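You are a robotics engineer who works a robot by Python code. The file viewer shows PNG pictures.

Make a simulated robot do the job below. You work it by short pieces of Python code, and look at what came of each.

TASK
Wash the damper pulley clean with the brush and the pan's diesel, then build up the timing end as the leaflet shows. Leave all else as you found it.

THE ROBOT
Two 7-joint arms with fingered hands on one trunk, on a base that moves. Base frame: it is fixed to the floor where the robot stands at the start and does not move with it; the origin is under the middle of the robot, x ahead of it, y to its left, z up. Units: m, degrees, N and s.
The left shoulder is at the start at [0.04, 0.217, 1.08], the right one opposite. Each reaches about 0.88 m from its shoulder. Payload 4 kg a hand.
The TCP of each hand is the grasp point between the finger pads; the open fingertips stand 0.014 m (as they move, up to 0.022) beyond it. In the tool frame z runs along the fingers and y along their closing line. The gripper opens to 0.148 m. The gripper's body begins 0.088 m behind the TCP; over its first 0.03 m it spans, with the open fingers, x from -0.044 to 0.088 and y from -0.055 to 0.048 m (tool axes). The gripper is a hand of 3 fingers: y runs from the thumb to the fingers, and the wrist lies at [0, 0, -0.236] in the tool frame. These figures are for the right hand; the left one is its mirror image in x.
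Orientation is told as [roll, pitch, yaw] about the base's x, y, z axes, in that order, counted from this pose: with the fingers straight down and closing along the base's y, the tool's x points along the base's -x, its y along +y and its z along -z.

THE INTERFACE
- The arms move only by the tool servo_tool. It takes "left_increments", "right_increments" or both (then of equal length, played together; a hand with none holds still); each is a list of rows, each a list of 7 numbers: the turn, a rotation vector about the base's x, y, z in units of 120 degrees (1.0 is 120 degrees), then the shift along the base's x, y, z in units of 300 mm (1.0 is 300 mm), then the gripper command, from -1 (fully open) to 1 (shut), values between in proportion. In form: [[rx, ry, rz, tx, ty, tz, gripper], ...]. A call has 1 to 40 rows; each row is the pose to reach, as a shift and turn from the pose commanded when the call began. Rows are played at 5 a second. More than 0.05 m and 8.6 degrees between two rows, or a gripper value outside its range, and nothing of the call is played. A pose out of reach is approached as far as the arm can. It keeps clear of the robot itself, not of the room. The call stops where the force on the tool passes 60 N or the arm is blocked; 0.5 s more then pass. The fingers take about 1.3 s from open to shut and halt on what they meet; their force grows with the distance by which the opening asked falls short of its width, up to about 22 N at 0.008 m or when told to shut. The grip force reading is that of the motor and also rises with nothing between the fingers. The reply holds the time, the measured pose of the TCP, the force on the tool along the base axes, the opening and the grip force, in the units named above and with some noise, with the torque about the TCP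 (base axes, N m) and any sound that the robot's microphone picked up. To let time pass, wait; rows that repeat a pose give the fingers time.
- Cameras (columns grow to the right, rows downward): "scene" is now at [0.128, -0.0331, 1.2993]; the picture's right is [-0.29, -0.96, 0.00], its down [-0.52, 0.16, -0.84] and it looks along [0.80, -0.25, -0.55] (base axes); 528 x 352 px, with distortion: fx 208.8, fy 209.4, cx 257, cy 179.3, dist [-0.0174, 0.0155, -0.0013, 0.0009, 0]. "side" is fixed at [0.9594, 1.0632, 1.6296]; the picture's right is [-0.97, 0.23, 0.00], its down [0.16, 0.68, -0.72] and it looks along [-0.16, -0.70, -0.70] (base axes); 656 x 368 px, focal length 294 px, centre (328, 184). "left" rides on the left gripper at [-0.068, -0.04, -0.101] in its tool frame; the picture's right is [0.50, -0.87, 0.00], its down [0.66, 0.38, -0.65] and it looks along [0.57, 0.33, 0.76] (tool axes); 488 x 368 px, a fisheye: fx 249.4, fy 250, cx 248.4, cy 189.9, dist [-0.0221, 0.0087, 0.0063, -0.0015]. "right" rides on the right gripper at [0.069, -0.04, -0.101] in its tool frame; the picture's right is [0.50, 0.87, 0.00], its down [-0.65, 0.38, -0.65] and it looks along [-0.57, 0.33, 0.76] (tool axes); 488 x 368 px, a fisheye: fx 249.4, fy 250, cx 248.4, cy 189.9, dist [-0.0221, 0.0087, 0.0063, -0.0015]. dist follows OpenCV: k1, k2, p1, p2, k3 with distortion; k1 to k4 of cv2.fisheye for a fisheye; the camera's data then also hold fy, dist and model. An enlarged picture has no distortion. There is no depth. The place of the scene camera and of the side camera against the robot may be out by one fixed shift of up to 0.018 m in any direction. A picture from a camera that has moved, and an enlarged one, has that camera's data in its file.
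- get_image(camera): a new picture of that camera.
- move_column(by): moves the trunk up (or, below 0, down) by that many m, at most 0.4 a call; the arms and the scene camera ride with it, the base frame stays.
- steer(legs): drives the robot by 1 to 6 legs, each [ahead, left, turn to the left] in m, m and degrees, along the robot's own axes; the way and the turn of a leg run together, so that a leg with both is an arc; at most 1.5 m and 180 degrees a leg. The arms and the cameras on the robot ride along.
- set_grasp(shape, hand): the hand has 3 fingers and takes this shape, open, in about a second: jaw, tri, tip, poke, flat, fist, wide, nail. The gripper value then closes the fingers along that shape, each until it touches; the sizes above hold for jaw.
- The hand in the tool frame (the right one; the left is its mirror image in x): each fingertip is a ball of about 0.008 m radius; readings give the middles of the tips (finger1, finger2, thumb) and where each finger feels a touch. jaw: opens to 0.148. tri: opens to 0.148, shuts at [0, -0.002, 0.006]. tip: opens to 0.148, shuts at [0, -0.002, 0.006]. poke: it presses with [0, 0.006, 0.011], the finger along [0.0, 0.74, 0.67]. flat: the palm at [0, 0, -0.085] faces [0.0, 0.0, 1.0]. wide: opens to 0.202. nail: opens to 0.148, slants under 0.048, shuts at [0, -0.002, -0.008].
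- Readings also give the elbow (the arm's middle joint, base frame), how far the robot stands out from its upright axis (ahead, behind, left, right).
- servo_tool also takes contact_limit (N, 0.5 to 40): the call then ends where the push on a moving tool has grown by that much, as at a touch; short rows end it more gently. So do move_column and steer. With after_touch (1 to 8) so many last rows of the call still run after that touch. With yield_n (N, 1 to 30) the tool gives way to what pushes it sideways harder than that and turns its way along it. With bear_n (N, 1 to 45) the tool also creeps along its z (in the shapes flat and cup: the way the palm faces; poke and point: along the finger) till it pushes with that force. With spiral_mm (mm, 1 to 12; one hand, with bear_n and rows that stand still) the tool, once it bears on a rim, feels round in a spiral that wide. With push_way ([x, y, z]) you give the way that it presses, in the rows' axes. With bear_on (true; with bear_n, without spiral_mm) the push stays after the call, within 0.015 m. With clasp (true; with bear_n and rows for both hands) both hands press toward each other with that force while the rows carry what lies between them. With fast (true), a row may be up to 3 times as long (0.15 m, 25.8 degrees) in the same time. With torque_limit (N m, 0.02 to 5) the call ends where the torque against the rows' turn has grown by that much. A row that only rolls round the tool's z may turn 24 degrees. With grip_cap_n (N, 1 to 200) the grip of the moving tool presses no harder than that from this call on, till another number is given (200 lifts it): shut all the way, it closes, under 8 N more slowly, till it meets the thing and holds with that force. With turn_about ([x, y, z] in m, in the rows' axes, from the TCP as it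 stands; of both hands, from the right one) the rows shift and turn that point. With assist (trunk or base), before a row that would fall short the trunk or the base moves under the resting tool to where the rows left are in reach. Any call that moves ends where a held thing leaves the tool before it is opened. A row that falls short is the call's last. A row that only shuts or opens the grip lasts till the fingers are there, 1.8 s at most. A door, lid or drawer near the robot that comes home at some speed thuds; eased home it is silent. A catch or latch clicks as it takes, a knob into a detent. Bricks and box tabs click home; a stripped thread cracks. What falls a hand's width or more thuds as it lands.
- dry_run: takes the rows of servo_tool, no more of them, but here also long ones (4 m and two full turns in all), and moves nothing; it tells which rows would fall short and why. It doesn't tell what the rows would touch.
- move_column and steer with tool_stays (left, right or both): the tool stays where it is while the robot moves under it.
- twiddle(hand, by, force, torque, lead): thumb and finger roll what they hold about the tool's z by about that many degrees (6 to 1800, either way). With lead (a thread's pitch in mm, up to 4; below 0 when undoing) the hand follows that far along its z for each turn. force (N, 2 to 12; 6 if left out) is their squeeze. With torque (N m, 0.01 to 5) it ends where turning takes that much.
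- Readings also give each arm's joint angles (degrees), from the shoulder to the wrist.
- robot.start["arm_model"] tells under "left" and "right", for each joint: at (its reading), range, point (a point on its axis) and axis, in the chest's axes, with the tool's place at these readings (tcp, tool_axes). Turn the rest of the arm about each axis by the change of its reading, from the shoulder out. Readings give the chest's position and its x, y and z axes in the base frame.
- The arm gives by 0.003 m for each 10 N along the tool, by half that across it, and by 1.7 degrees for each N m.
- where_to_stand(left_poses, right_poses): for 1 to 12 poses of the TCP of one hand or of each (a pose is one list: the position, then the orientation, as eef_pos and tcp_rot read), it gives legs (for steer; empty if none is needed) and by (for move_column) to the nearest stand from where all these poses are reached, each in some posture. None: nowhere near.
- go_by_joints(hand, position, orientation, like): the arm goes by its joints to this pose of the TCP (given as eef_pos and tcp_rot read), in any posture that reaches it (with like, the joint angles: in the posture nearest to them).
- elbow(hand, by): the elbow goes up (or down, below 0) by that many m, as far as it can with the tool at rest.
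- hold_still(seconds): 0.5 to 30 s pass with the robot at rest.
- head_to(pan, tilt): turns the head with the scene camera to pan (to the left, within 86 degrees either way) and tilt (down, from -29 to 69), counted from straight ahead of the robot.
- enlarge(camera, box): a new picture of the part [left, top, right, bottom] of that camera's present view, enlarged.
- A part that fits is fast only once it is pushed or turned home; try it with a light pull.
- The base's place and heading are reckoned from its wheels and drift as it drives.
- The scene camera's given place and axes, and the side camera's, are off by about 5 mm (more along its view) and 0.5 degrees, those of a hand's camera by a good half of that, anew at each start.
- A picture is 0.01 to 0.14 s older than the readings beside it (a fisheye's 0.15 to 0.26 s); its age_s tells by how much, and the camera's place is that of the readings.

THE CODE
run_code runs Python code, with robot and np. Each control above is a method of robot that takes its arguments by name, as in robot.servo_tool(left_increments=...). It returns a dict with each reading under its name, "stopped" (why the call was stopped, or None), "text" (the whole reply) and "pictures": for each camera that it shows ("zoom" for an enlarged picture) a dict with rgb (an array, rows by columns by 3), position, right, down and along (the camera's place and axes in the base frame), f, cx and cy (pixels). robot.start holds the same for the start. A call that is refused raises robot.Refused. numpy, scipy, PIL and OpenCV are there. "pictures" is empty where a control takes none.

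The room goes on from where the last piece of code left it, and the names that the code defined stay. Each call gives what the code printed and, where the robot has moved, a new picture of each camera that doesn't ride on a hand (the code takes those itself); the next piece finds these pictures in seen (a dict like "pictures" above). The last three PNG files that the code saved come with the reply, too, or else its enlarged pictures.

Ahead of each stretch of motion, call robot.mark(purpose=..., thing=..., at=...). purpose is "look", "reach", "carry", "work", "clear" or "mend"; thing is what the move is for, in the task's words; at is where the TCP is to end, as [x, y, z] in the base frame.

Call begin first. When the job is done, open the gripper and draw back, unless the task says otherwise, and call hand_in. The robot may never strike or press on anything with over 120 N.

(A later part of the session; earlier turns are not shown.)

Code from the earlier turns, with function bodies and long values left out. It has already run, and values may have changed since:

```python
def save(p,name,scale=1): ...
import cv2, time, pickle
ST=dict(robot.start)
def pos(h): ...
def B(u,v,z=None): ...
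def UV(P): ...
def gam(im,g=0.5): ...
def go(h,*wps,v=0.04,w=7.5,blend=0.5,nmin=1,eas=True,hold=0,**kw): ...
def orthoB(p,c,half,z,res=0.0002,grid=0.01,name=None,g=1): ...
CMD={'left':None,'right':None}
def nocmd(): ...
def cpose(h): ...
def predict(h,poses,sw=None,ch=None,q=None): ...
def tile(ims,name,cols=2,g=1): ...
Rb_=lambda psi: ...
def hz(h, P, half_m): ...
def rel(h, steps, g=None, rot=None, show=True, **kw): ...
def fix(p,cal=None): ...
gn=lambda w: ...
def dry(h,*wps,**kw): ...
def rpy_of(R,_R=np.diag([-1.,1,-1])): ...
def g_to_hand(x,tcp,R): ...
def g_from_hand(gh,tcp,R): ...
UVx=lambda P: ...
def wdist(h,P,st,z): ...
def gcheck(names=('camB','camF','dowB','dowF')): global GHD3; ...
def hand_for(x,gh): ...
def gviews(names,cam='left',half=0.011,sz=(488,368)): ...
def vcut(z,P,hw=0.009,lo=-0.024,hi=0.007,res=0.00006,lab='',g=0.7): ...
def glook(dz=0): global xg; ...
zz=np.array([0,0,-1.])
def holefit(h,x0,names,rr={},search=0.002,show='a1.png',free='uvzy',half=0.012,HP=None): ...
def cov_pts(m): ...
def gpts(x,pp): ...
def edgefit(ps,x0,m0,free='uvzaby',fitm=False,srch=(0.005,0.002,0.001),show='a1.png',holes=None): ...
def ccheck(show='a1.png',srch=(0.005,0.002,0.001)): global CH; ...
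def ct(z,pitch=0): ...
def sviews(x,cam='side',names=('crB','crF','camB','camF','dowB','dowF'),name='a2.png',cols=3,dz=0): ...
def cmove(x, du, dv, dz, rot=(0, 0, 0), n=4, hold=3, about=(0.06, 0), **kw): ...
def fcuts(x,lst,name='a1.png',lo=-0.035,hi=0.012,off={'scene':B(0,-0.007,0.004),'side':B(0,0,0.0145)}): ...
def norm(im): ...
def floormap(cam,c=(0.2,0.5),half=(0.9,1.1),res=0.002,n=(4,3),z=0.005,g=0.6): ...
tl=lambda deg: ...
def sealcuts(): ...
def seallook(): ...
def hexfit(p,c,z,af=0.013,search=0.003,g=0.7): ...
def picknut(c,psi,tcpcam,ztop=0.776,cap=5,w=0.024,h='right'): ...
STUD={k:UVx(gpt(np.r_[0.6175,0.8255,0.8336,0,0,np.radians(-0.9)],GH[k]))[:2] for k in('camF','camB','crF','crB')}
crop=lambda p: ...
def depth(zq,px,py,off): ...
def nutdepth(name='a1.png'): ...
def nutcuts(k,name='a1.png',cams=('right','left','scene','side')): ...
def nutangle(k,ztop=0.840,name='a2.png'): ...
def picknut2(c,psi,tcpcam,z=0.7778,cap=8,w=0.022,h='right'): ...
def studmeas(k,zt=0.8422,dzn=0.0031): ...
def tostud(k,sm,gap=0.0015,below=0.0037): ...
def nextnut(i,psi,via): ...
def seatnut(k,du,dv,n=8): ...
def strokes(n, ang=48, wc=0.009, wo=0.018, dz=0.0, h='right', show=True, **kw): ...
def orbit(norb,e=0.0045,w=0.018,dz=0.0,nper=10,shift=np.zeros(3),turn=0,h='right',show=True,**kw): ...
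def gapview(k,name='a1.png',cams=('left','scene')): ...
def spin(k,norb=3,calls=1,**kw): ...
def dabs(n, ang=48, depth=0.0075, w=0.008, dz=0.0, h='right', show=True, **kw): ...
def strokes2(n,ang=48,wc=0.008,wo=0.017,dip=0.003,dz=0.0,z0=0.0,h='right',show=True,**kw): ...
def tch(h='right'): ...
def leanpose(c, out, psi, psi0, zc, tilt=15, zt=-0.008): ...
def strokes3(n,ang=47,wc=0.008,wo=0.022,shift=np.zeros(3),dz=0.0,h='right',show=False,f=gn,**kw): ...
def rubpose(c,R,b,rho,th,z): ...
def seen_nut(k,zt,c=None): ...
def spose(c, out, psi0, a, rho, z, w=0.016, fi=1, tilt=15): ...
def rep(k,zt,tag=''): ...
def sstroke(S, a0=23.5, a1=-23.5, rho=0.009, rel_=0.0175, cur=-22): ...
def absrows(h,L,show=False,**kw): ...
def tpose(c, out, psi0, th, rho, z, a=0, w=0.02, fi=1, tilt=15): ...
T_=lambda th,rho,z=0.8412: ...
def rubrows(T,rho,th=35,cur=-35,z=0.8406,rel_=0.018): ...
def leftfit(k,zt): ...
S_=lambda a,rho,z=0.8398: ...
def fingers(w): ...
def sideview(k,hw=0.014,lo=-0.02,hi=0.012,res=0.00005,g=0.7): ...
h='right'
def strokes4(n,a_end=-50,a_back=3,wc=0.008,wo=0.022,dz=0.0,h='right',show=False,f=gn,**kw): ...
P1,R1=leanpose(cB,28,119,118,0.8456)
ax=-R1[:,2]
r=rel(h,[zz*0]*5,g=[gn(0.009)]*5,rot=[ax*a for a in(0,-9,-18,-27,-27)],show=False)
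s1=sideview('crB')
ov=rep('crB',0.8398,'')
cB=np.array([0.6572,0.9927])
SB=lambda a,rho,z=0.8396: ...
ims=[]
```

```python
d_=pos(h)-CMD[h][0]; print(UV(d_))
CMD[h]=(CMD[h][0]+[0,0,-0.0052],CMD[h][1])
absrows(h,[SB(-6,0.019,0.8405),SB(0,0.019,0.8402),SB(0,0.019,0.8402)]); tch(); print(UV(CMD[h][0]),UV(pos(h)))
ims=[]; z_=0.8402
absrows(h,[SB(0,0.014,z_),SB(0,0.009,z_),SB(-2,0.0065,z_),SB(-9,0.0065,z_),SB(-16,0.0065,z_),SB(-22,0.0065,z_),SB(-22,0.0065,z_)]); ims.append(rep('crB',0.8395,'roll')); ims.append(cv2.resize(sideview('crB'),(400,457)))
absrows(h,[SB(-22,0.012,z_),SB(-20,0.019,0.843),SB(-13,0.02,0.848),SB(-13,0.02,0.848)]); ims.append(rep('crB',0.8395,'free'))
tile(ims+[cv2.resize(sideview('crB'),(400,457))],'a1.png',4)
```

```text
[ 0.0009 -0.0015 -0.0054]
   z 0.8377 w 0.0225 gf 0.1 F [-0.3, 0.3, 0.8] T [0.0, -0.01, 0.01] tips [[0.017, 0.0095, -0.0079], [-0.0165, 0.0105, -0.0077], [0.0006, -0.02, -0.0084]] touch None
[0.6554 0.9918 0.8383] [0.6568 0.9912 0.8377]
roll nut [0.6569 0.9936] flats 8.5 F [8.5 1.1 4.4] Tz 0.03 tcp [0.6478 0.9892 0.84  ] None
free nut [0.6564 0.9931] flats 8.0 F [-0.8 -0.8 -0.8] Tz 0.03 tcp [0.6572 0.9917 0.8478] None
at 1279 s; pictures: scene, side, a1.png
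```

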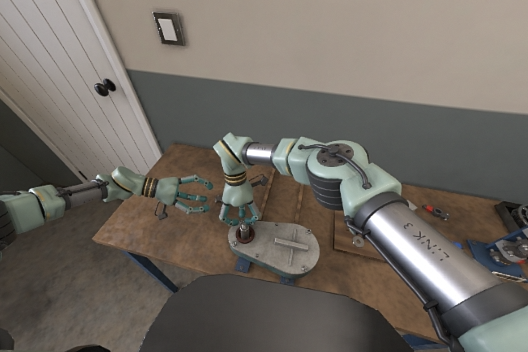

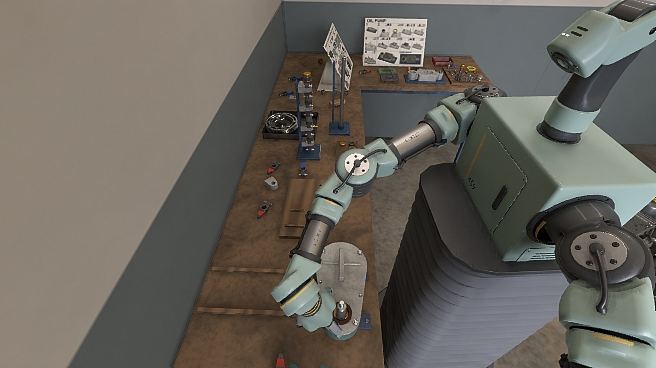

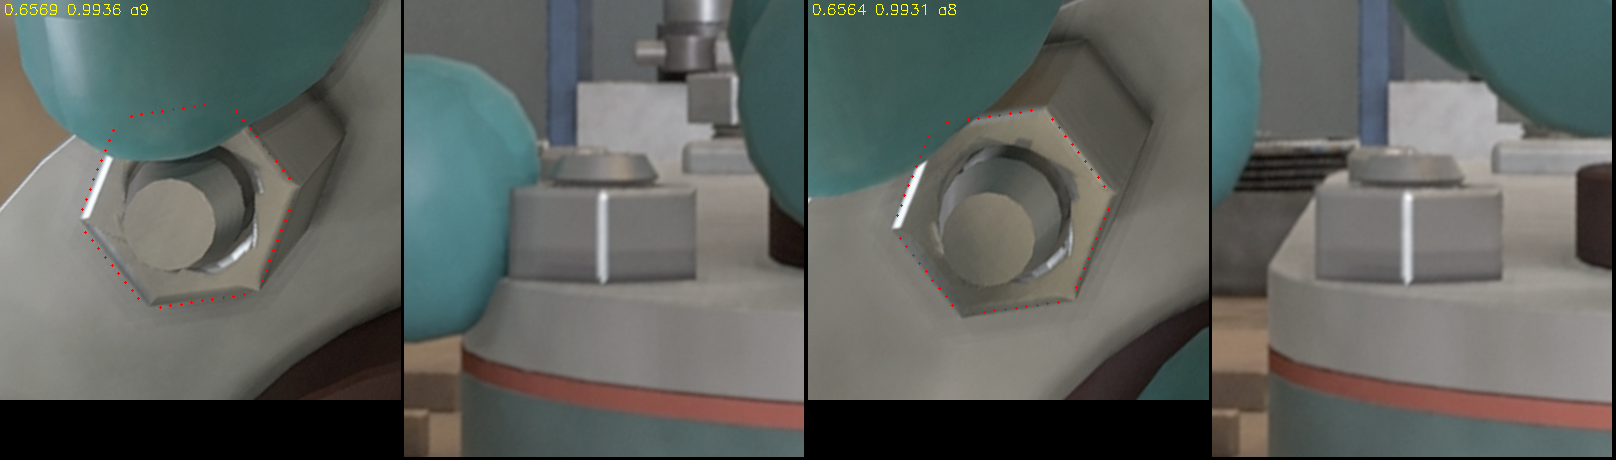

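```python
def span(S,z,rho,a0=26,a1=-22,cur=-13,mid=None):
    n=int(np.ceil((a0-cur)/8.3)); L=[S(cur+(a0-cur)*(i+1)/n,0.0195,z+0.002*(i<n-1)) for i in range(n)]
    L+=[S(a0,0.019,z),S(a0,0.014,z),S(a0,0.009,z)]
    n=int(np.ceil((a0-a1)/8.3)); L+=[S(a0+(a1-a0)*(i+1)/n,rho,z) for i in range(n)]
    return L
ims=[]
L=span(SB,0.8402,0.0065)
absrows(h,L[:-3]+[L[-4]]); ims.append(rep('crB',0.8395,'mid'))
absrows(h,L[-3:]+[L[-1]]); ims.append(rep('crB',0.8395,'end'))
tile(ims+[cv2.resize(sideview('crB'),(400,457))],'a1.png',4)
```

```text
mid nut [0.655  0.9934] flats 40.5 F [3.6 2.9 1.7] Tz 0.04 tcp [0.6481 0.9859 0.8394] None
end nut [0.658 0.992] flats 30.9 F [ 3.8 -3.8  3.4] Tz -0.08 tcp [0.6475 0.9867 0.8391] [None, None, [0.0001, -0.0161, -0.0002]]
at 1283 s; pictures: scene, side, a1.png
```

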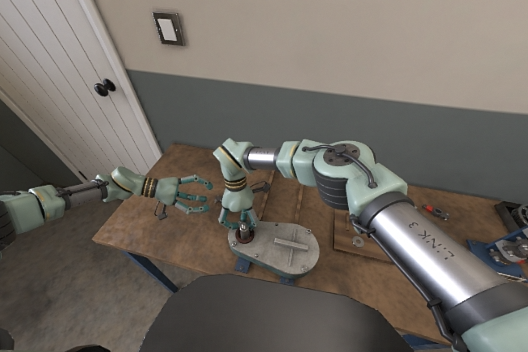

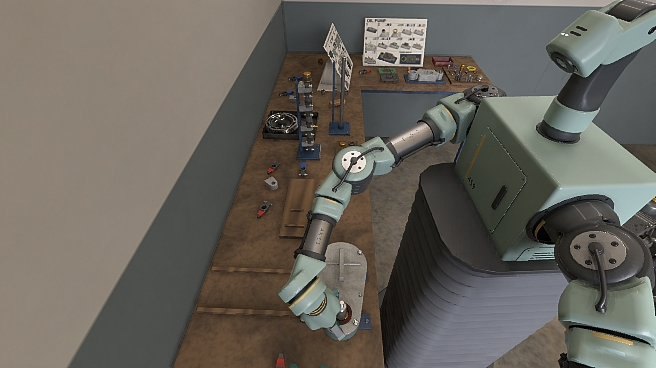

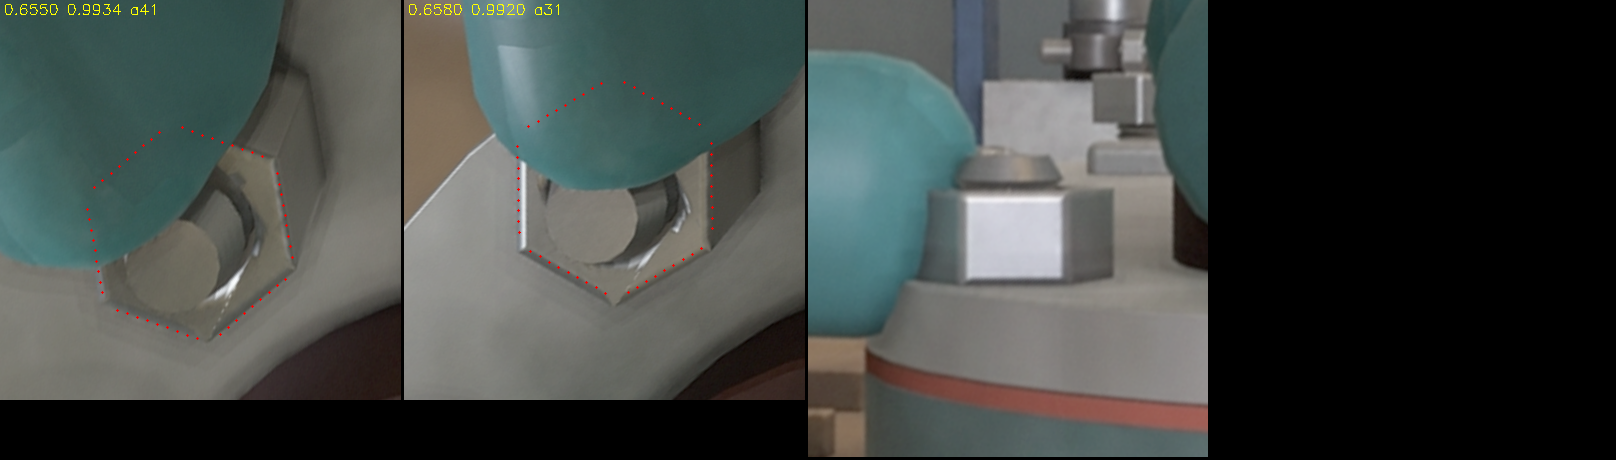

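```python
cC=STUD['camB']
q=predict('right',[(B(*cC,0.87),Rb_(p_)) for p_ in (118,160,200,240,280)])
q=predict('right',[(B(*cC,0.84),Rb_(p_)) for p_ in (118,80,40,0,-40)])
ps=robot.get_image(camera='scene')['pictures']['scene']
save(orthoB(ps,cC+np.array([-0.03,0.03]),0.11,0.8336+0.0145,res=0.0003),'a1.png')
```

```text
[0.6724 0.7841 0.87  ] q [  87.   23. -112.  104. -122.   81.   36.] err 0.000 sw 15 el [0.63 0.53 1.21] (np.float64(0.144), 'hand-bench')
[0.6724 0.7841 0.87  ] q [  87.   23. -112.  104. -122.   81.   -6.] err 0.000 sw 15 el [0.63 0.53 1.21] (np.float64(0.144), 'hand-bench')
[0.6724 0.7841 0.87  ] q [  87.   23. -112.  104. -122.   81.  -46.] err 0.000 sw 15 el [0.63 0.53 1.21] (np.float64(0.144), 'hand-bench')
[0.6724 0.7841 0.87  ] q [  87.   23. -112.  104. -122.   81.  -86.] err 0.000 sw 15 el [0.63 0.53 1.21] (np.float64(0.144), 'hand-bench')
[0.6724 0.7841 0.87  ] q [  87.   23. -112.  104. -122.   81. -126.] err 0.000 sw 15 el [0.63 0.53 1.21] (np.float64(0.144), 'hand-bench')
[0.6724 0.7841 0.84  ] q [  84.   22. -113.  101. -124.   79.   37.] err 0.000 sw 15 el [0.63 0.53 1.19] (np.float64(0.114), 'hand-bench')
[0.6724 0.7841 0.84  ] q [  84.   22. -113.  101. -124.   79.   75.] err 0.000 sw 15 el [0.63 0.53 1.19] (np.float64(0.114), 'hand-bench')
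[0.6724 0.7841 0.84  ] q [  84.   22. -113.  102. -124.   79.  115.] err 0.000 sw 15 el [0.63 0.53 1.19] (np.float64(0.114), 'hand-bench')
[0.6724 0.7841 0.84  ] q [  84.   22. -113.  101. -124.   79.  155.] err 0.000 sw 15 el [0.63 0.53 1.19] (np.float64(0.114), 'hand-bench')
[0.6724 0.7841 0.84  ] q [  62.   25.  -81.  101. -152.  111.  172.] err 0.000 sw -15 el [0.59 0.52 1.08] (np.float64(0.114), 'hand-bench')
at 1283 s; pictures: a1.png
```

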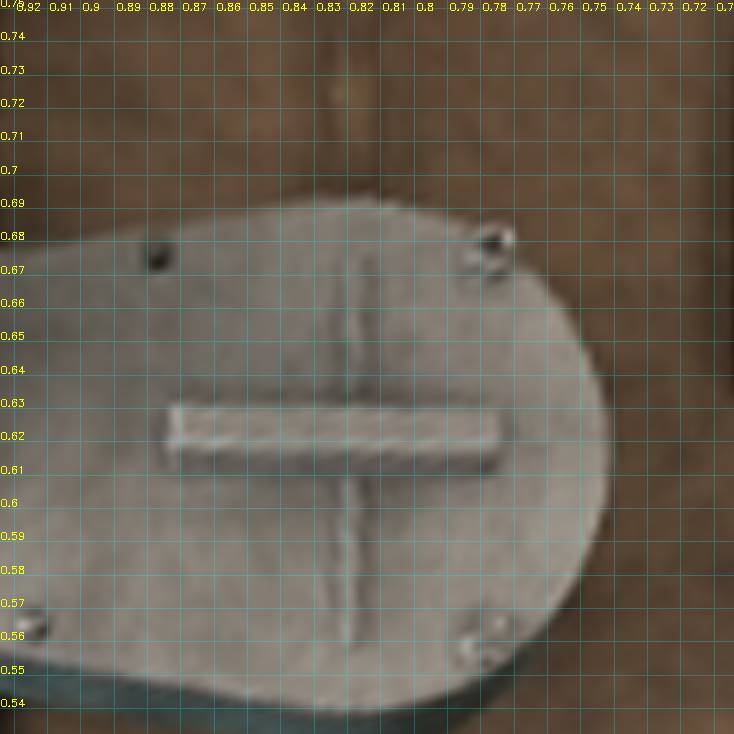

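```python
h='right'
robot.mark(purpose='clear',thing='cover nut (back, crank end)',at=list(B(0.665,0.985,0.92)))
absrows(h,[SB(-22,0.013,0.8402),SB(-18,0.019,0.843)])
robot.mark(purpose='reach',thing='cover nut (back, cam end)',at=list(B(*cC,0.8405)))
Pa,Ra=cpose(h)
wps=[(Pa+B(0.002,0,0.025),leanpose(cB,28,112,118,0.85,tilt=15)[1],gn(0.022)),(B(0.668,0.988,0.915),leanpose(cB,28,118,118,0.85,tilt=6)[1],gn(0.022)),(B(0.675,0.93,0.925),Rb_(130),gn(0.022)),(B(0.673,0.80,0.885),Rb_(148),gn(0.022)),(B(*cC,0.858),Rb_(150),gn(0.022))]
dry(h,*wps)
go(h,*wps,v=0.025,w=6,blend=0.4,hold=4); tch()
ov=rep('camB',0.8450,'over'); tile([ov,sideview('camB'),sideview('crB')],'a1.png',3)
```

```text
11 every row is in reach
t=1288.7 stop=None
 right uvz=[0.673  0.783  0.8583] rot=[-0.1, 0.0, 134.4] F=[0.05, 0.03, 0.07] T=[0.0, -0.03, 0.01] w=0.0228 gf=0.0 el=[0.63 0.54 1.23]
   z 0.8583 w 0.0228 gf 0.0 F [0.0, 0.0, -0.2] T [0.0, -0.03, 0.01] tips [[0.017, 0.0095, -0.0079], [-0.0165, 0.0105, -0.0077], [-0.0003, -0.0191, -0.0083]] touch None
over nut [0.672  0.7853] flats 1.4 F [ 0.   0.  -0.2] Tz 0.01 tcp [0.673  0.783  0.8583] None
at 1289 s; pictures: scene, side, a1.png
```

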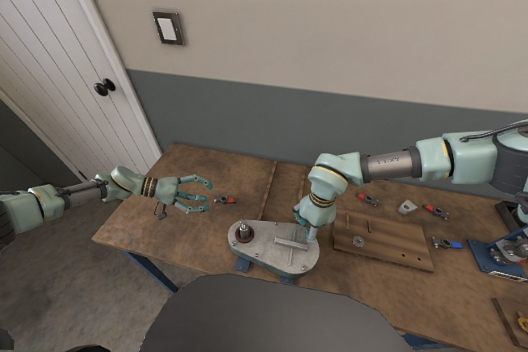

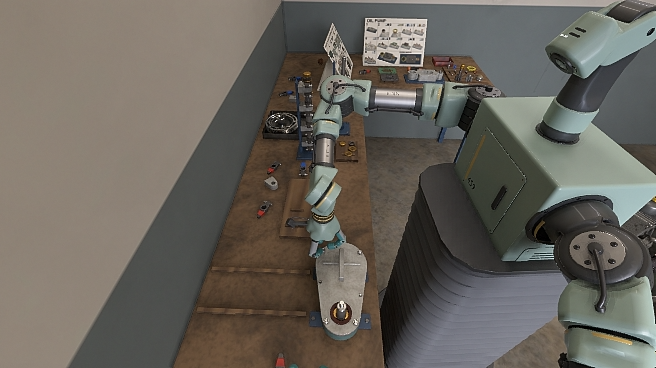

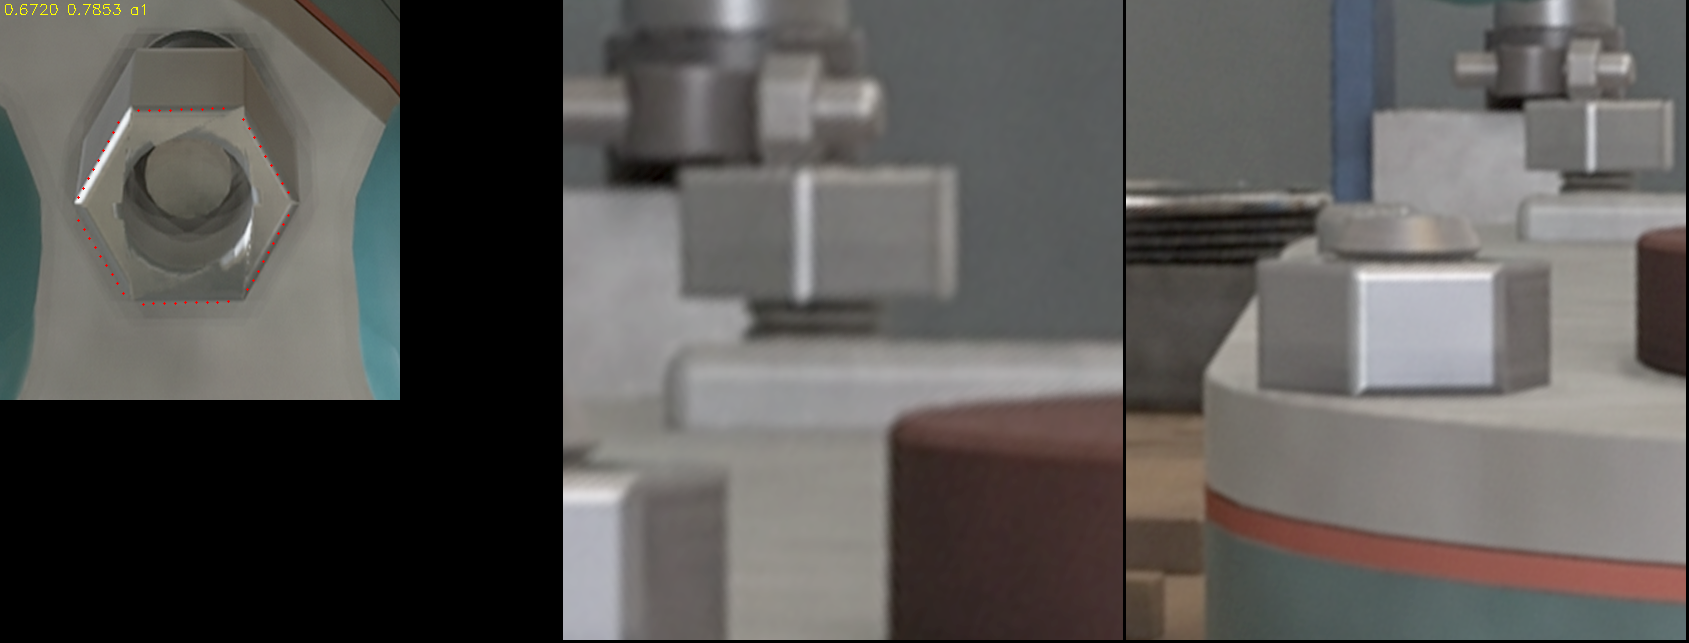

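```python
cC=np.array([0.6718,0.7857]); STUD['camB']=cC.copy()
robot.mark(purpose='work',thing='cover nut (back, cam end)',at=list(B(*cC,0.838)))
go(h,(B(*cC,0.8412),Rb_(151),gn(0.022)),v=0.006,hold=1,show=False); tch()
def longstroke(a_dn,a_up,dz,wc=0.009,wo=0.02,h='right',**kw):
    k=int(np.ceil(a_dn/23.9)); m=int(np.ceil(a_up/23.9))
    seq=[(0,0,wc)]+[(-a_dn*(j+1)/k,dz*(j+1)/k,wc) for j in range(k)]+[(-a_dn,dz,wc),(-a_dn,dz,wo)]+[(-a_dn+a_up*(j+1)/m,dz,wo) for j in range(m)]+[(a_up-a_dn,dz,wo)]
    return rel(h,[zz*s[1] for s in seq],g=[gn(s[2]) for s in seq],rot=[[0,0,s[0]] for s in seq],show=False,**kw)
r=longstroke(119,238,0.0004); print(r['stopped']); tch()
ims=[rep('camB',0.8446,'')]
r=longstroke(238,238,0.0008); print(r['stopped']); tch()
ims.append(rep('camB',0.8438,''))
tile([cv2.resize(i,(400,int(400*i.shape[0]/i.shape[1]))) for i in ims+[sideview('camB'),sideview('crF')]],'a1.png',4)
```

```text
z 0.8413 w 0.0228 gf 0.0 F [0.2, 0.9, 0.2] T [0.0, -0.01, -0.02] tips [[0.017, 0.0095, -0.0079], [-0.0165, 0.0105, -0.0077], [-0.0003, -0.0191, -0.0083]] touch None
None
   z 0.8412 w 0.0198 gf 0.1 F [-0.8, -0.6, 0.0] T [0.04, -0.02, 0.03] tips [[0.0157, 0.0089, -0.008], [-0.0146, 0.0082, -0.0083], [0.0, -0.0186, -0.0081]] touch None
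 nut [0.6734 0.7861] flats 3.7 F [-0.6 -0.8  0. ] Tz 0.03 tcp [0.6729 0.7841 0.8412] None
None
   z 0.8410 w 0.0212 gf 0.1 F [0.4, -0.1, -0.7] T [0.02, -0.01, 0.02] tips [[0.0162, 0.0101, -0.0079], [-0.0158, 0.0081, -0.0086], [0.0, -0.0186, -0.0081]] touch None
 nut [0.6727 0.7874] flats 44.2 F [ 0.4  0.  -0.7] Tz 0.02 tcp [0.6726 0.7842 0.841 ] None
at 1302 s; pictures: scene, side, a1.png
```

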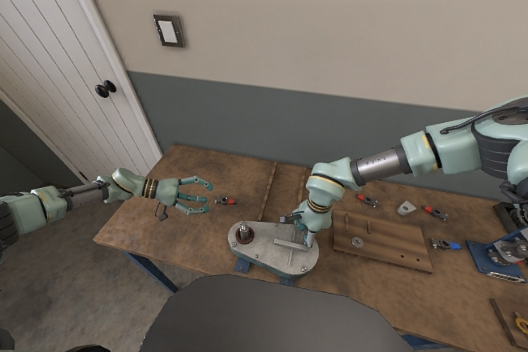

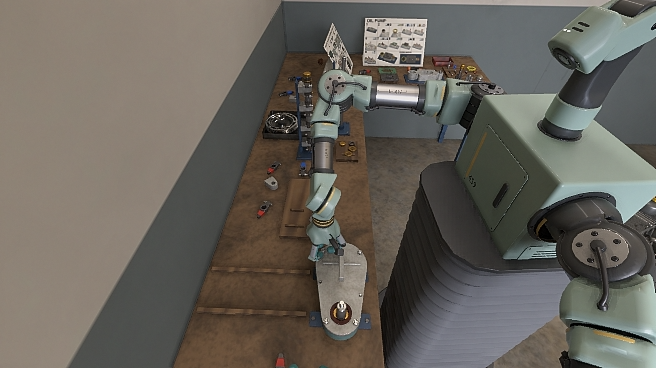

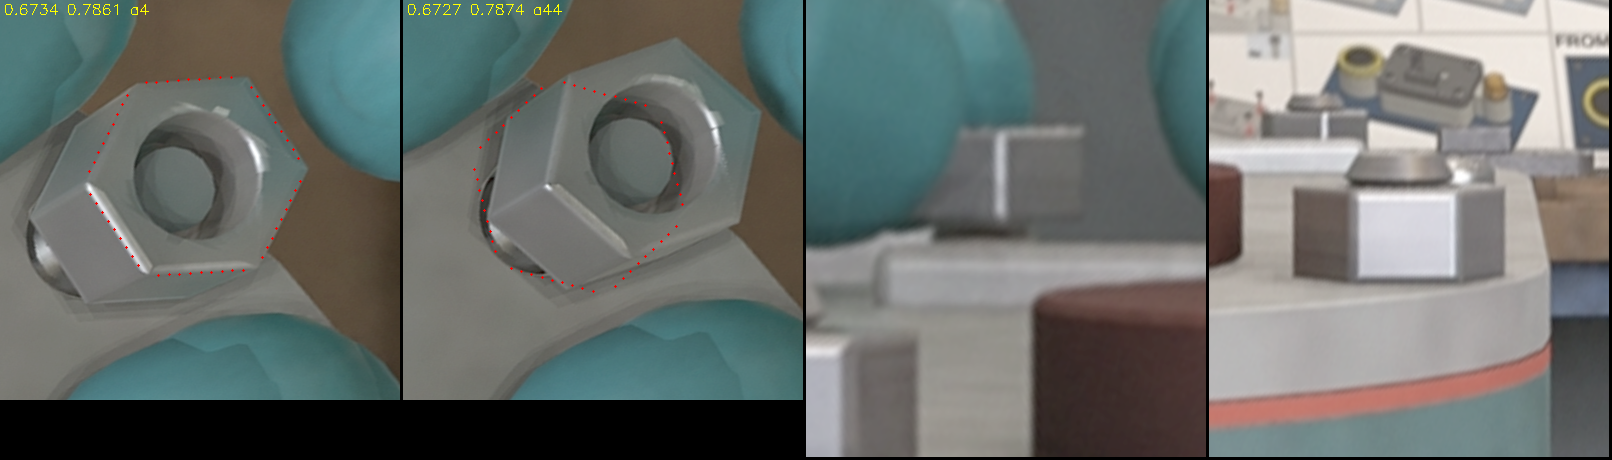

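```python
for i in range(3):
    zf=fix(hz('right',B(*cC,0.844),0.015)); c_,a_,ov=hexfit(zf,cC,0.8445,search=0.004); print(c_,a_,UV(zf['tcp']),c_-UVx(zf['tcp'])[:2], UV(pos(h)))
print(UV(CMD[h][0]))
tile([ov,sideview('camB')],'a1.png',2)
```

```text
[0.6749 0.7828] 21.421355557838876 [0.6727 0.784  0.8406] [ 0.0022 -0.0013] [0.6726 0.7842 0.841 ]
[0.6749 0.7828] 21.433900515673027 [0.6727 0.784  0.8406] [ 0.0022 -0.0013] [0.6726 0.7842 0.841 ]
[0.6749 0.7828] 21.43385140702014 [0.6727 0.784  0.8406] [ 0.0022 -0.0013] [0.6726 0.7842 0.841 ]
[0.6718 0.7857 0.84  ]
at 1302 s; pictures: a1.png
```

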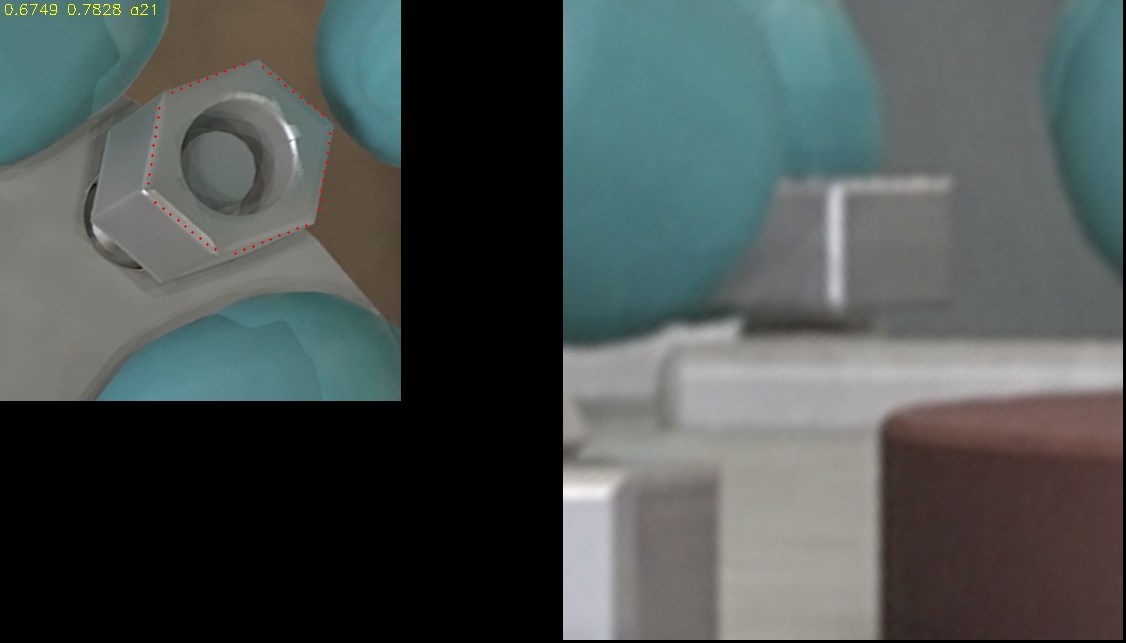

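```python
rel(h,[B(0.0012,-0.0008,-0.0008)]*2,g=gn(0.02),rot=[[0,0,8],[0,0,16]],show=False); tch()
rel(h,[zz*0],g=gn(0.008),show=False); tch(); s=[sideview('camB')]
rel(h,[zz*0.0001*i for i in range(1,7)],rot=[[0,0,-23*min(i,5)] for i in range(1,7)],show=False); tch(); s.append(sideview('camB'))
z1=fix(hz('right',pos(h),0.015))
rel(h,[zz*0.0001*i for i in range(1,8)],rot=[[0,0,-23*min(i,6)] for i in range(1,8)],show=False); tch(); s.append(sideview('camB'))
z2=fix(hz('right',pos(h),0.015))
tile(s,'a1.png',3); tile([gam(z1['rgb'],0.7),gam(z2['rgb'],0.7)],'a2.png',2)
```

```text
z 0.8398 w 0.0212 gf 0.0 F [-0.6, 0.4, -0.4] T [-0.02, -0.01, 0.0] tips [[0.0162, 0.0101, -0.0079], [-0.0158, 0.0081, -0.0086], [0.0, -0.0186, -0.0081]] touch None
   z 0.8400 w 0.0105 gf 8.4 F [0.0, 0.4, 3.2] T [-0.01, 0.01, -0.02] tips [[0.0115, 0.0062, -0.0089], [-0.01, 0.0057, -0.0084], [0.0002, -0.0119, -0.0094]] touch [[0.0057, 0.004, -0.0034], [-0.0058, 0.0019, -0.0025], [0.0012, -0.0077, -0.0034]]
   z 0.8398 w 0.0107 gf 6.6 F [-0.3, -0.7, 3.5] T [0.02, 0.0, -0.01] tips [[0.01, 0.0062, -0.0089], [-0.01, 0.0057, -0.0084], [0.0002, -0.0119, -0.0094]] touch [[0.0055, 0.0043, -0.0031], [-0.0057, 0.0019, -0.0026], [0.0026, -0.0067, -0.003]]
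   z 0.8405 w 0.0107 gf 6.5 F [-0.4, 0.1, 2.6] T [-0.02, 0.04, 0.02] tips [[0.01, 0.0062, -0.0089], [-0.01, 0.0057, -0.0084], [0.0002, -0.0119, -0.0094]] touch [[0.0045, 0.0053, -0.0027], [-0.0055, 0.002, -0.0024], [0.0024, -0.0073, -0.0029]]
at 1308 s; pictures: scene, side, a1.png, a2.png
```

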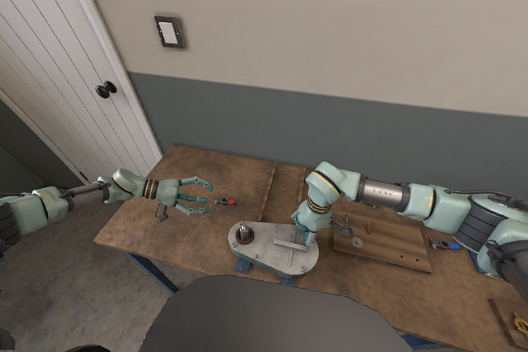

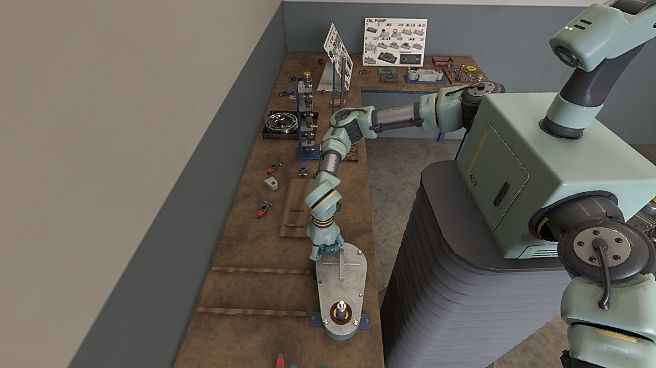

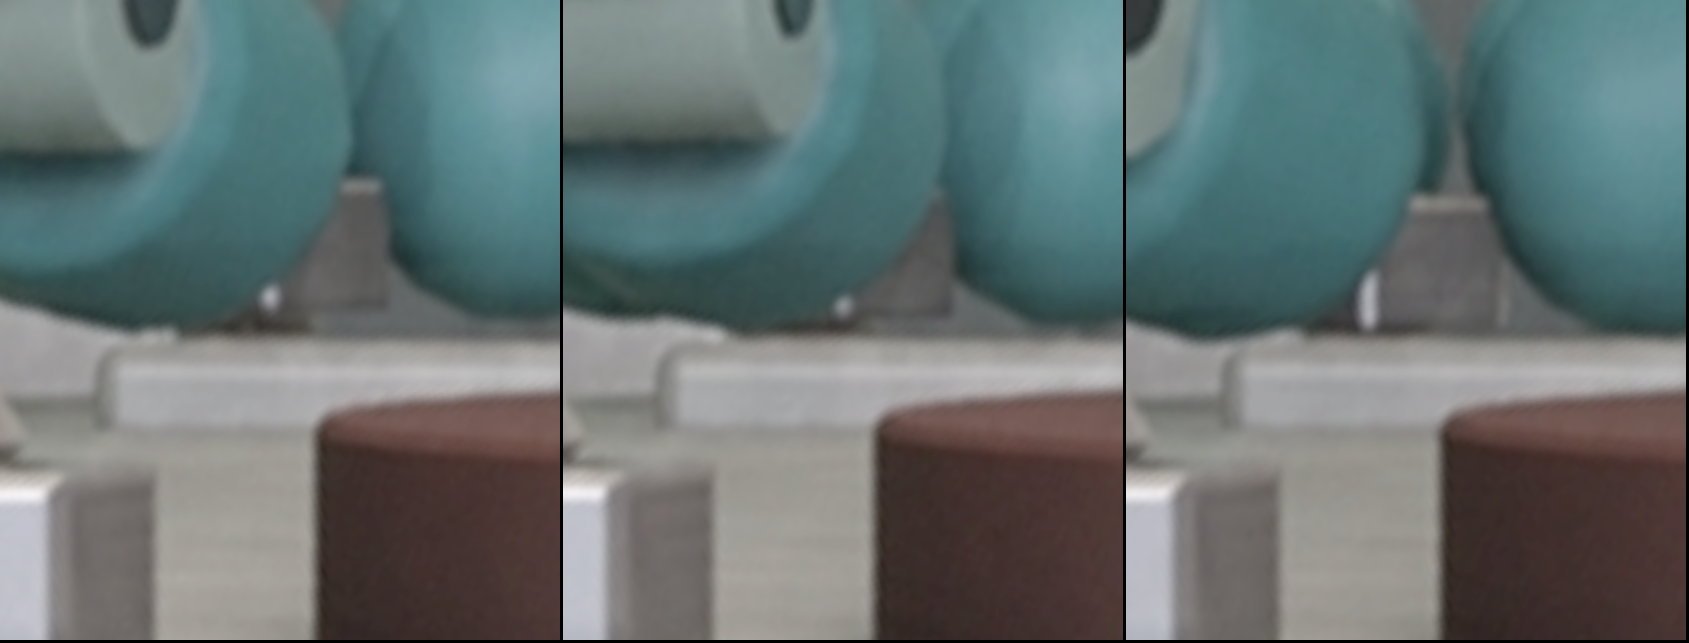

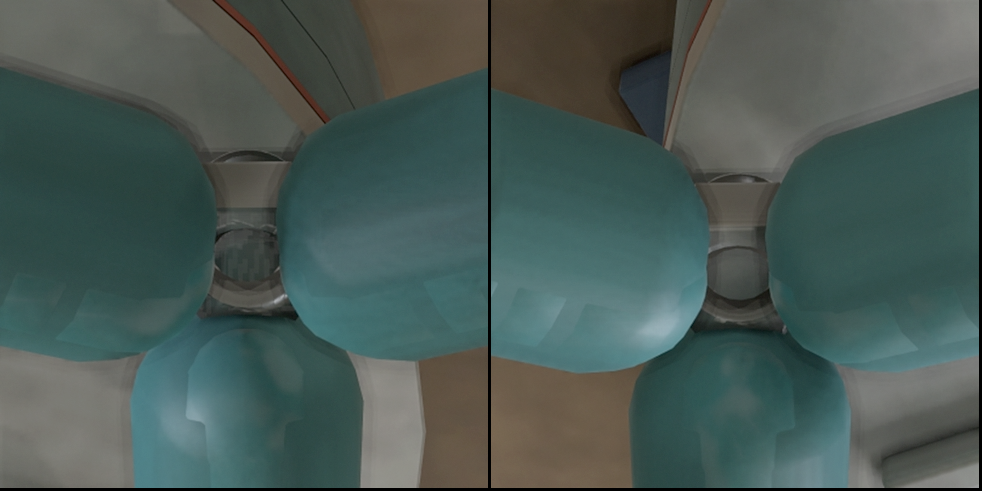

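```python
def lstroke(a,dz,dz0=0.0,wc=0.008,wo=0.021,h='right',a_up=None,**kw):
    a_up=a if a_up is None else a_up
    k=int(np.ceil(a/23.9)); m=int(np.ceil(a_up/23.9))
    seq=[(0,0,wo)]+[(a_up*(j+1)/m,dz0*(j+1)/m,wo) for j in range(m)]+[(a_up,dz0,wo),(a_up,dz0,wc)]+[(a_up-a*(j+1)/k,dz0+dz*(j+1)/k,wc) for j in range(k)]+[(a_up-a,dz0+dz,wc)]
    return rel(h,[zz*s[1] for s in seq],g=[gn(s[2]) for s in seq],rot=[[0,0,s[0]] for s in seq],show=False,**kw)
s=[]
for i in range(2):
    r=lstroke(238,0.0008,dz0=0.0005 if i==0 else 0); print(r['stopped']); tch(); s.append(sideview('camB'))
    if r['stopped']: break
z2=fix(hz('right',pos(h),0.015))
tile(s+[gam(z2['rgb'],0.7)],'a1.png',3)
```

```text
None
   z 0.8384 w 0.0109 gf 7.8 F [-0.8, 0.4, 3.1] T [0.0, 0.02, 0.04] tips [[0.01, 0.0062, -0.0089], [-0.01, 0.0057, -0.0084], [0.0002, -0.0119, -0.0094]] touch [[0.0055, 0.0045, -0.0016], [-0.0063, 0.0013, -0.0021], [0.0002, -0.0066, -0.0025]]
None
   z 0.8374 w 0.0114 gf 8.4 F [-3.5, 0.0, 3.3] T [-0.01, 0.0, 0.01] tips [[0.01, 0.0055, -0.0104], [-0.0108, 0.0069, -0.0098], [-0.0001, -0.0126, -0.0088]] touch [[0.0038, 0.0038, -0.0019], [-0.0073, 0.0013, -0.0033], [0.0011, -0.007, -0.0035]]
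at 1321 s; pictures: scene, side, a1.png
```

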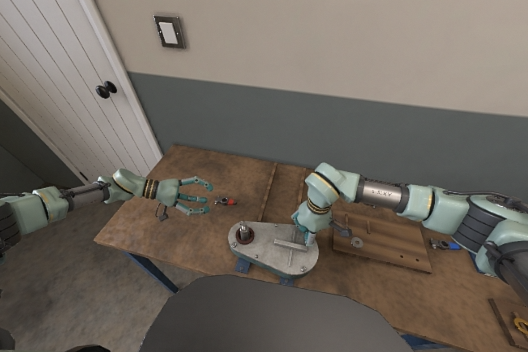

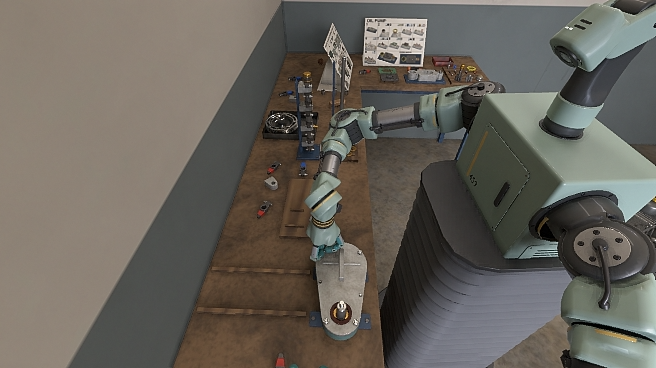

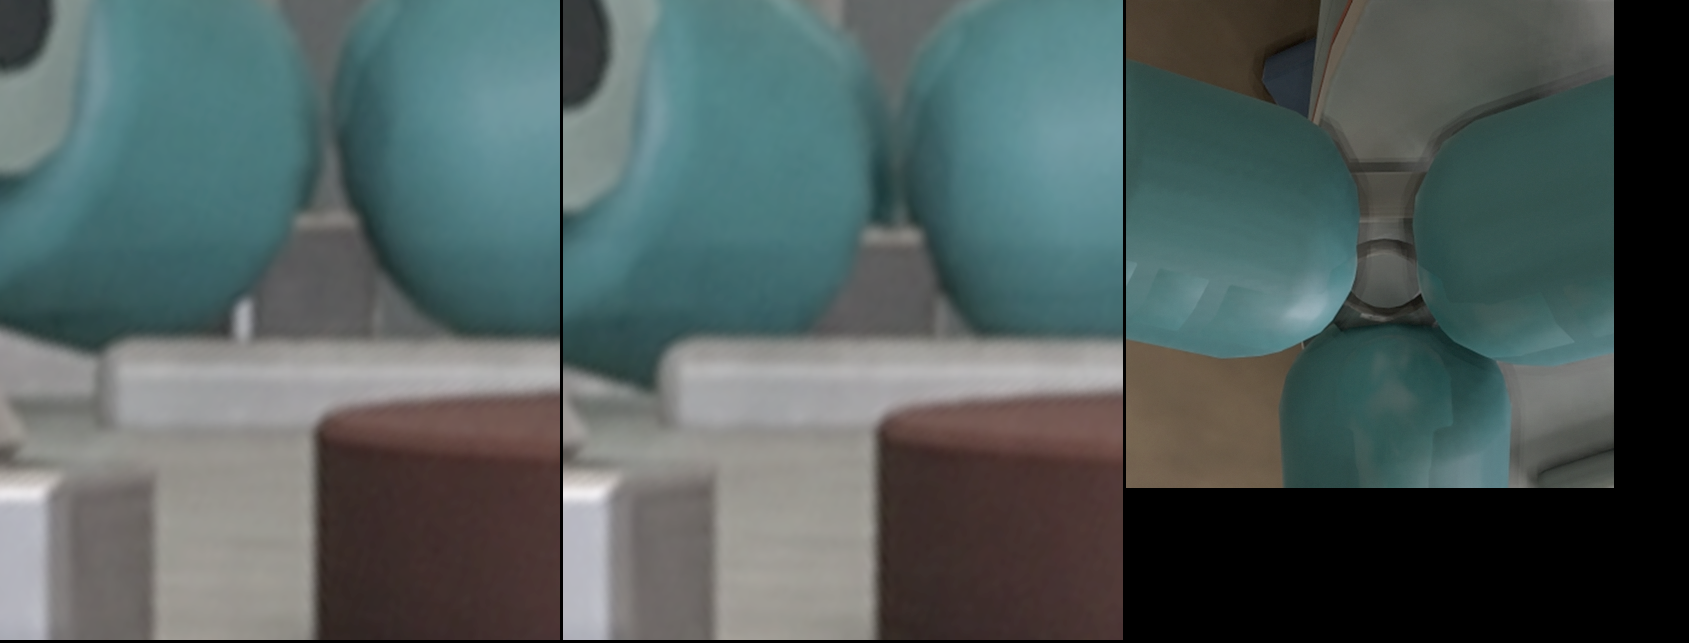

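```python
s=[]
for i in range(2):
    r=lstroke(238,0.0008); print(r['stopped'],r.get('heard')); tch(); s.append(sideview('camB'))
    if r['stopped']: break
z2=fix(hz('right',pos(h),0.015))
tile(s+[gam(z2['rgb'],0.7)],'a1.png',3)
```

```text
None None
   z 0.8355 w 0.0117 gf 9.4 F [-2.6, -1.3, 2.8] T [0.0, -0.01, 0.07] tips [[0.0099, 0.005, -0.0101], [-0.0096, 0.0055, -0.01], [0.0001, -0.0118, -0.0089]] touch [[0.0047, 0.0021, -0.0039], [-0.0061, 0.002, -0.0036], [0.0008, -0.0072, -0.0033]]
None None
   z 0.8355 w 0.0118 gf 9.6 F [-3.4, 1.3, 3.7] T [0.04, 0.0, -0.02] tips [[0.0099, 0.005, -0.0101], [-0.0096, 0.0055, -0.01], [0.0008, -0.0125, -0.01]] touch [[0.0047, 0.0038, -0.0032], [-0.0065, 0.0021, -0.0028], [0.0008, -0.0076, -0.0028]]
at 1336 s; pictures: scene, side, a1.png
```

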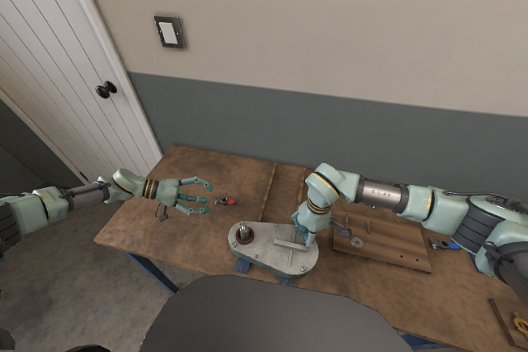

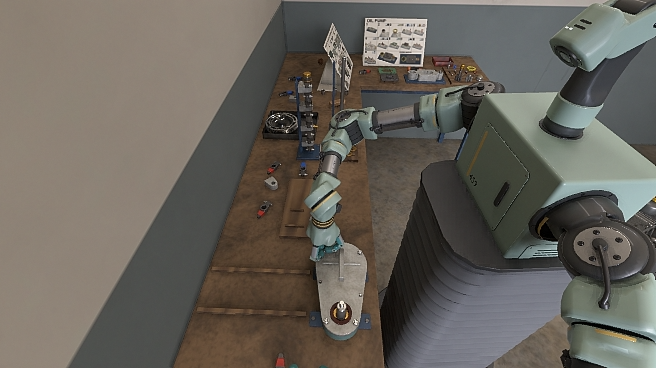

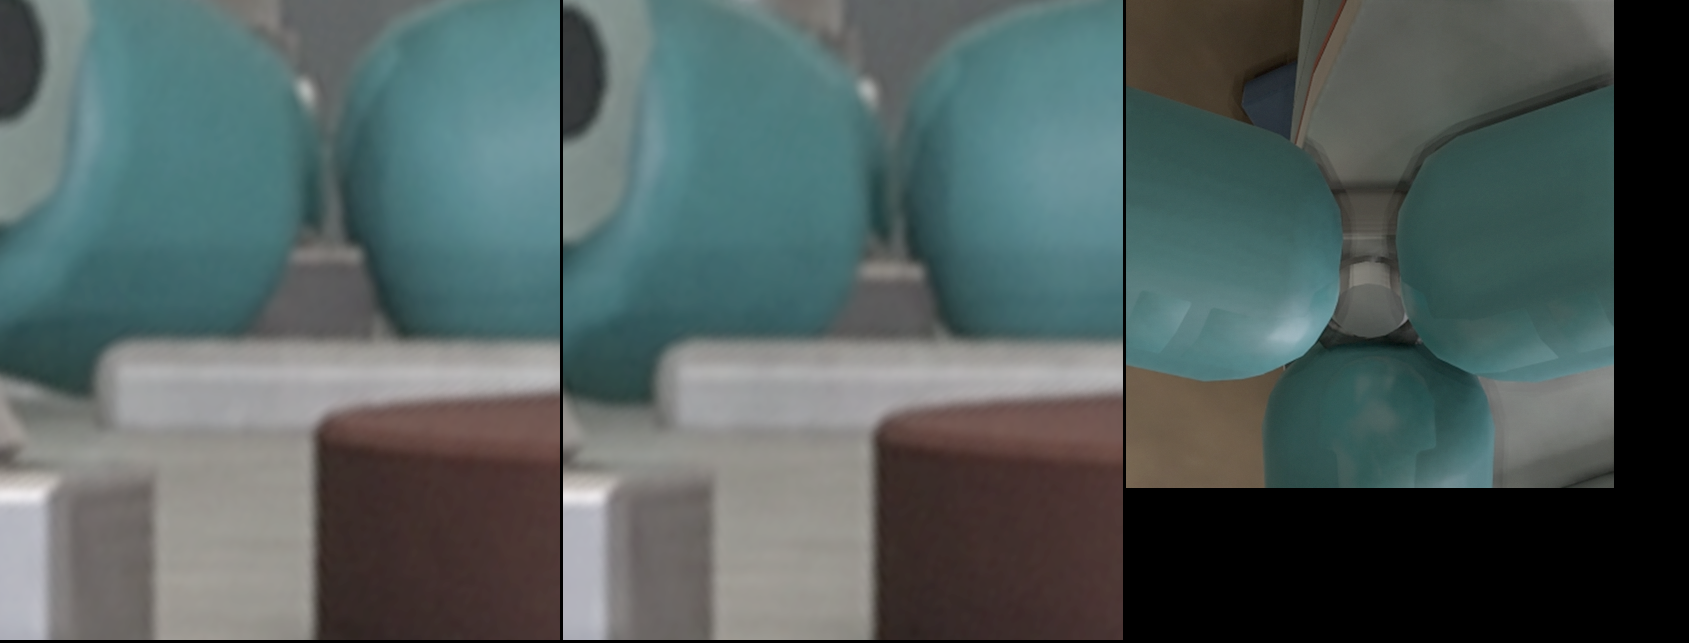

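```python
m=5
seq=[(0,0.021)]+[(23.8*(j+1),0.021) for j in range(m)]+[(119,0.021),(119,0.007)]
r=rel(h,[zz*0]*len(seq),g=[gn(s_[1]) for s_ in seq],rot=[[0,0,s_[0]] for s_ in seq],show=False); tch()
ims=[]
for i in range(6):
    r=rel(h,[zz*0.0001]*3,rot=[[0,0,-20]]*3,show=False)
    print(i,r['stopped'],[l for l in r['text'].split('\n') if 'mean' in l and l.startswith('right')]); tch()
    ims.append(cv2.resize(gam(hz('right',pos(h),0.012)['rgb'],0.6),(300,300)))
    if r['stopped'] or ST['right_gripper_force']<4: break
tile(ims,'a1.png',6); save(sideview('camB'),'a2.png')
```

```text
z 0.8350 w 0.0106 gf 10.6 F [-0.6, -0.4, 1.3] T [-0.02, 0.01, -0.01] tips [[0.01, 0.0061, -0.0089], [-0.0103, 0.0058, -0.0083], [0.0003, -0.0121, -0.0087]] touch [[0.0049, 0.0046, -0.003], [-0.0056, 0.0026, -0.0025], [-0.0006, -0.0061, -0.0036]]
0 None ['right_mean force: [-0.72, -2.26, 2.55]']
   z 0.8353 w 0.0103 gf 7.6 F [-0.7, -2.1, 2.3] T [0.01, 0.01, -0.02] tips [[0.0104, 0.0055, -0.0097], [-0.0096, 0.0057, -0.0092], [0.0003, -0.0121, -0.0087]] touch [[0.0054, 0.0038, -0.003], [-0.0061, 0.0027, -0.0029], [0.0008, -0.0055, -0.0043]]
1 None ['right_mean force: [-1.04, -2.01, 3.59]']
   z 0.8366 w 0.0084 gf 5.3 F [-4.2, -5.2, 16.0] T [-0.04, 0.06, -0.01] tips [[0.0086, 0.0064, -0.0097], [-0.0072, 0.0035, -0.0107], [0.0002, -0.0089, -0.0112]] touch None
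2 None ['right_mean force: [-1.33, -1.19, 7.62]']
   z 0.8374 w 0.0072 gf 0.6 F [-0.5, -1.6, 5.9] T [0.01, -0.04, -0.01] tips [[0.0096, 0.0045, -0.0092], [-0.0084, 0.0048, -0.0099], [0.0001, -0.01, -0.0102]] touch None
at 1344 s; pictures: scene, side, a1.png, a2.png
```

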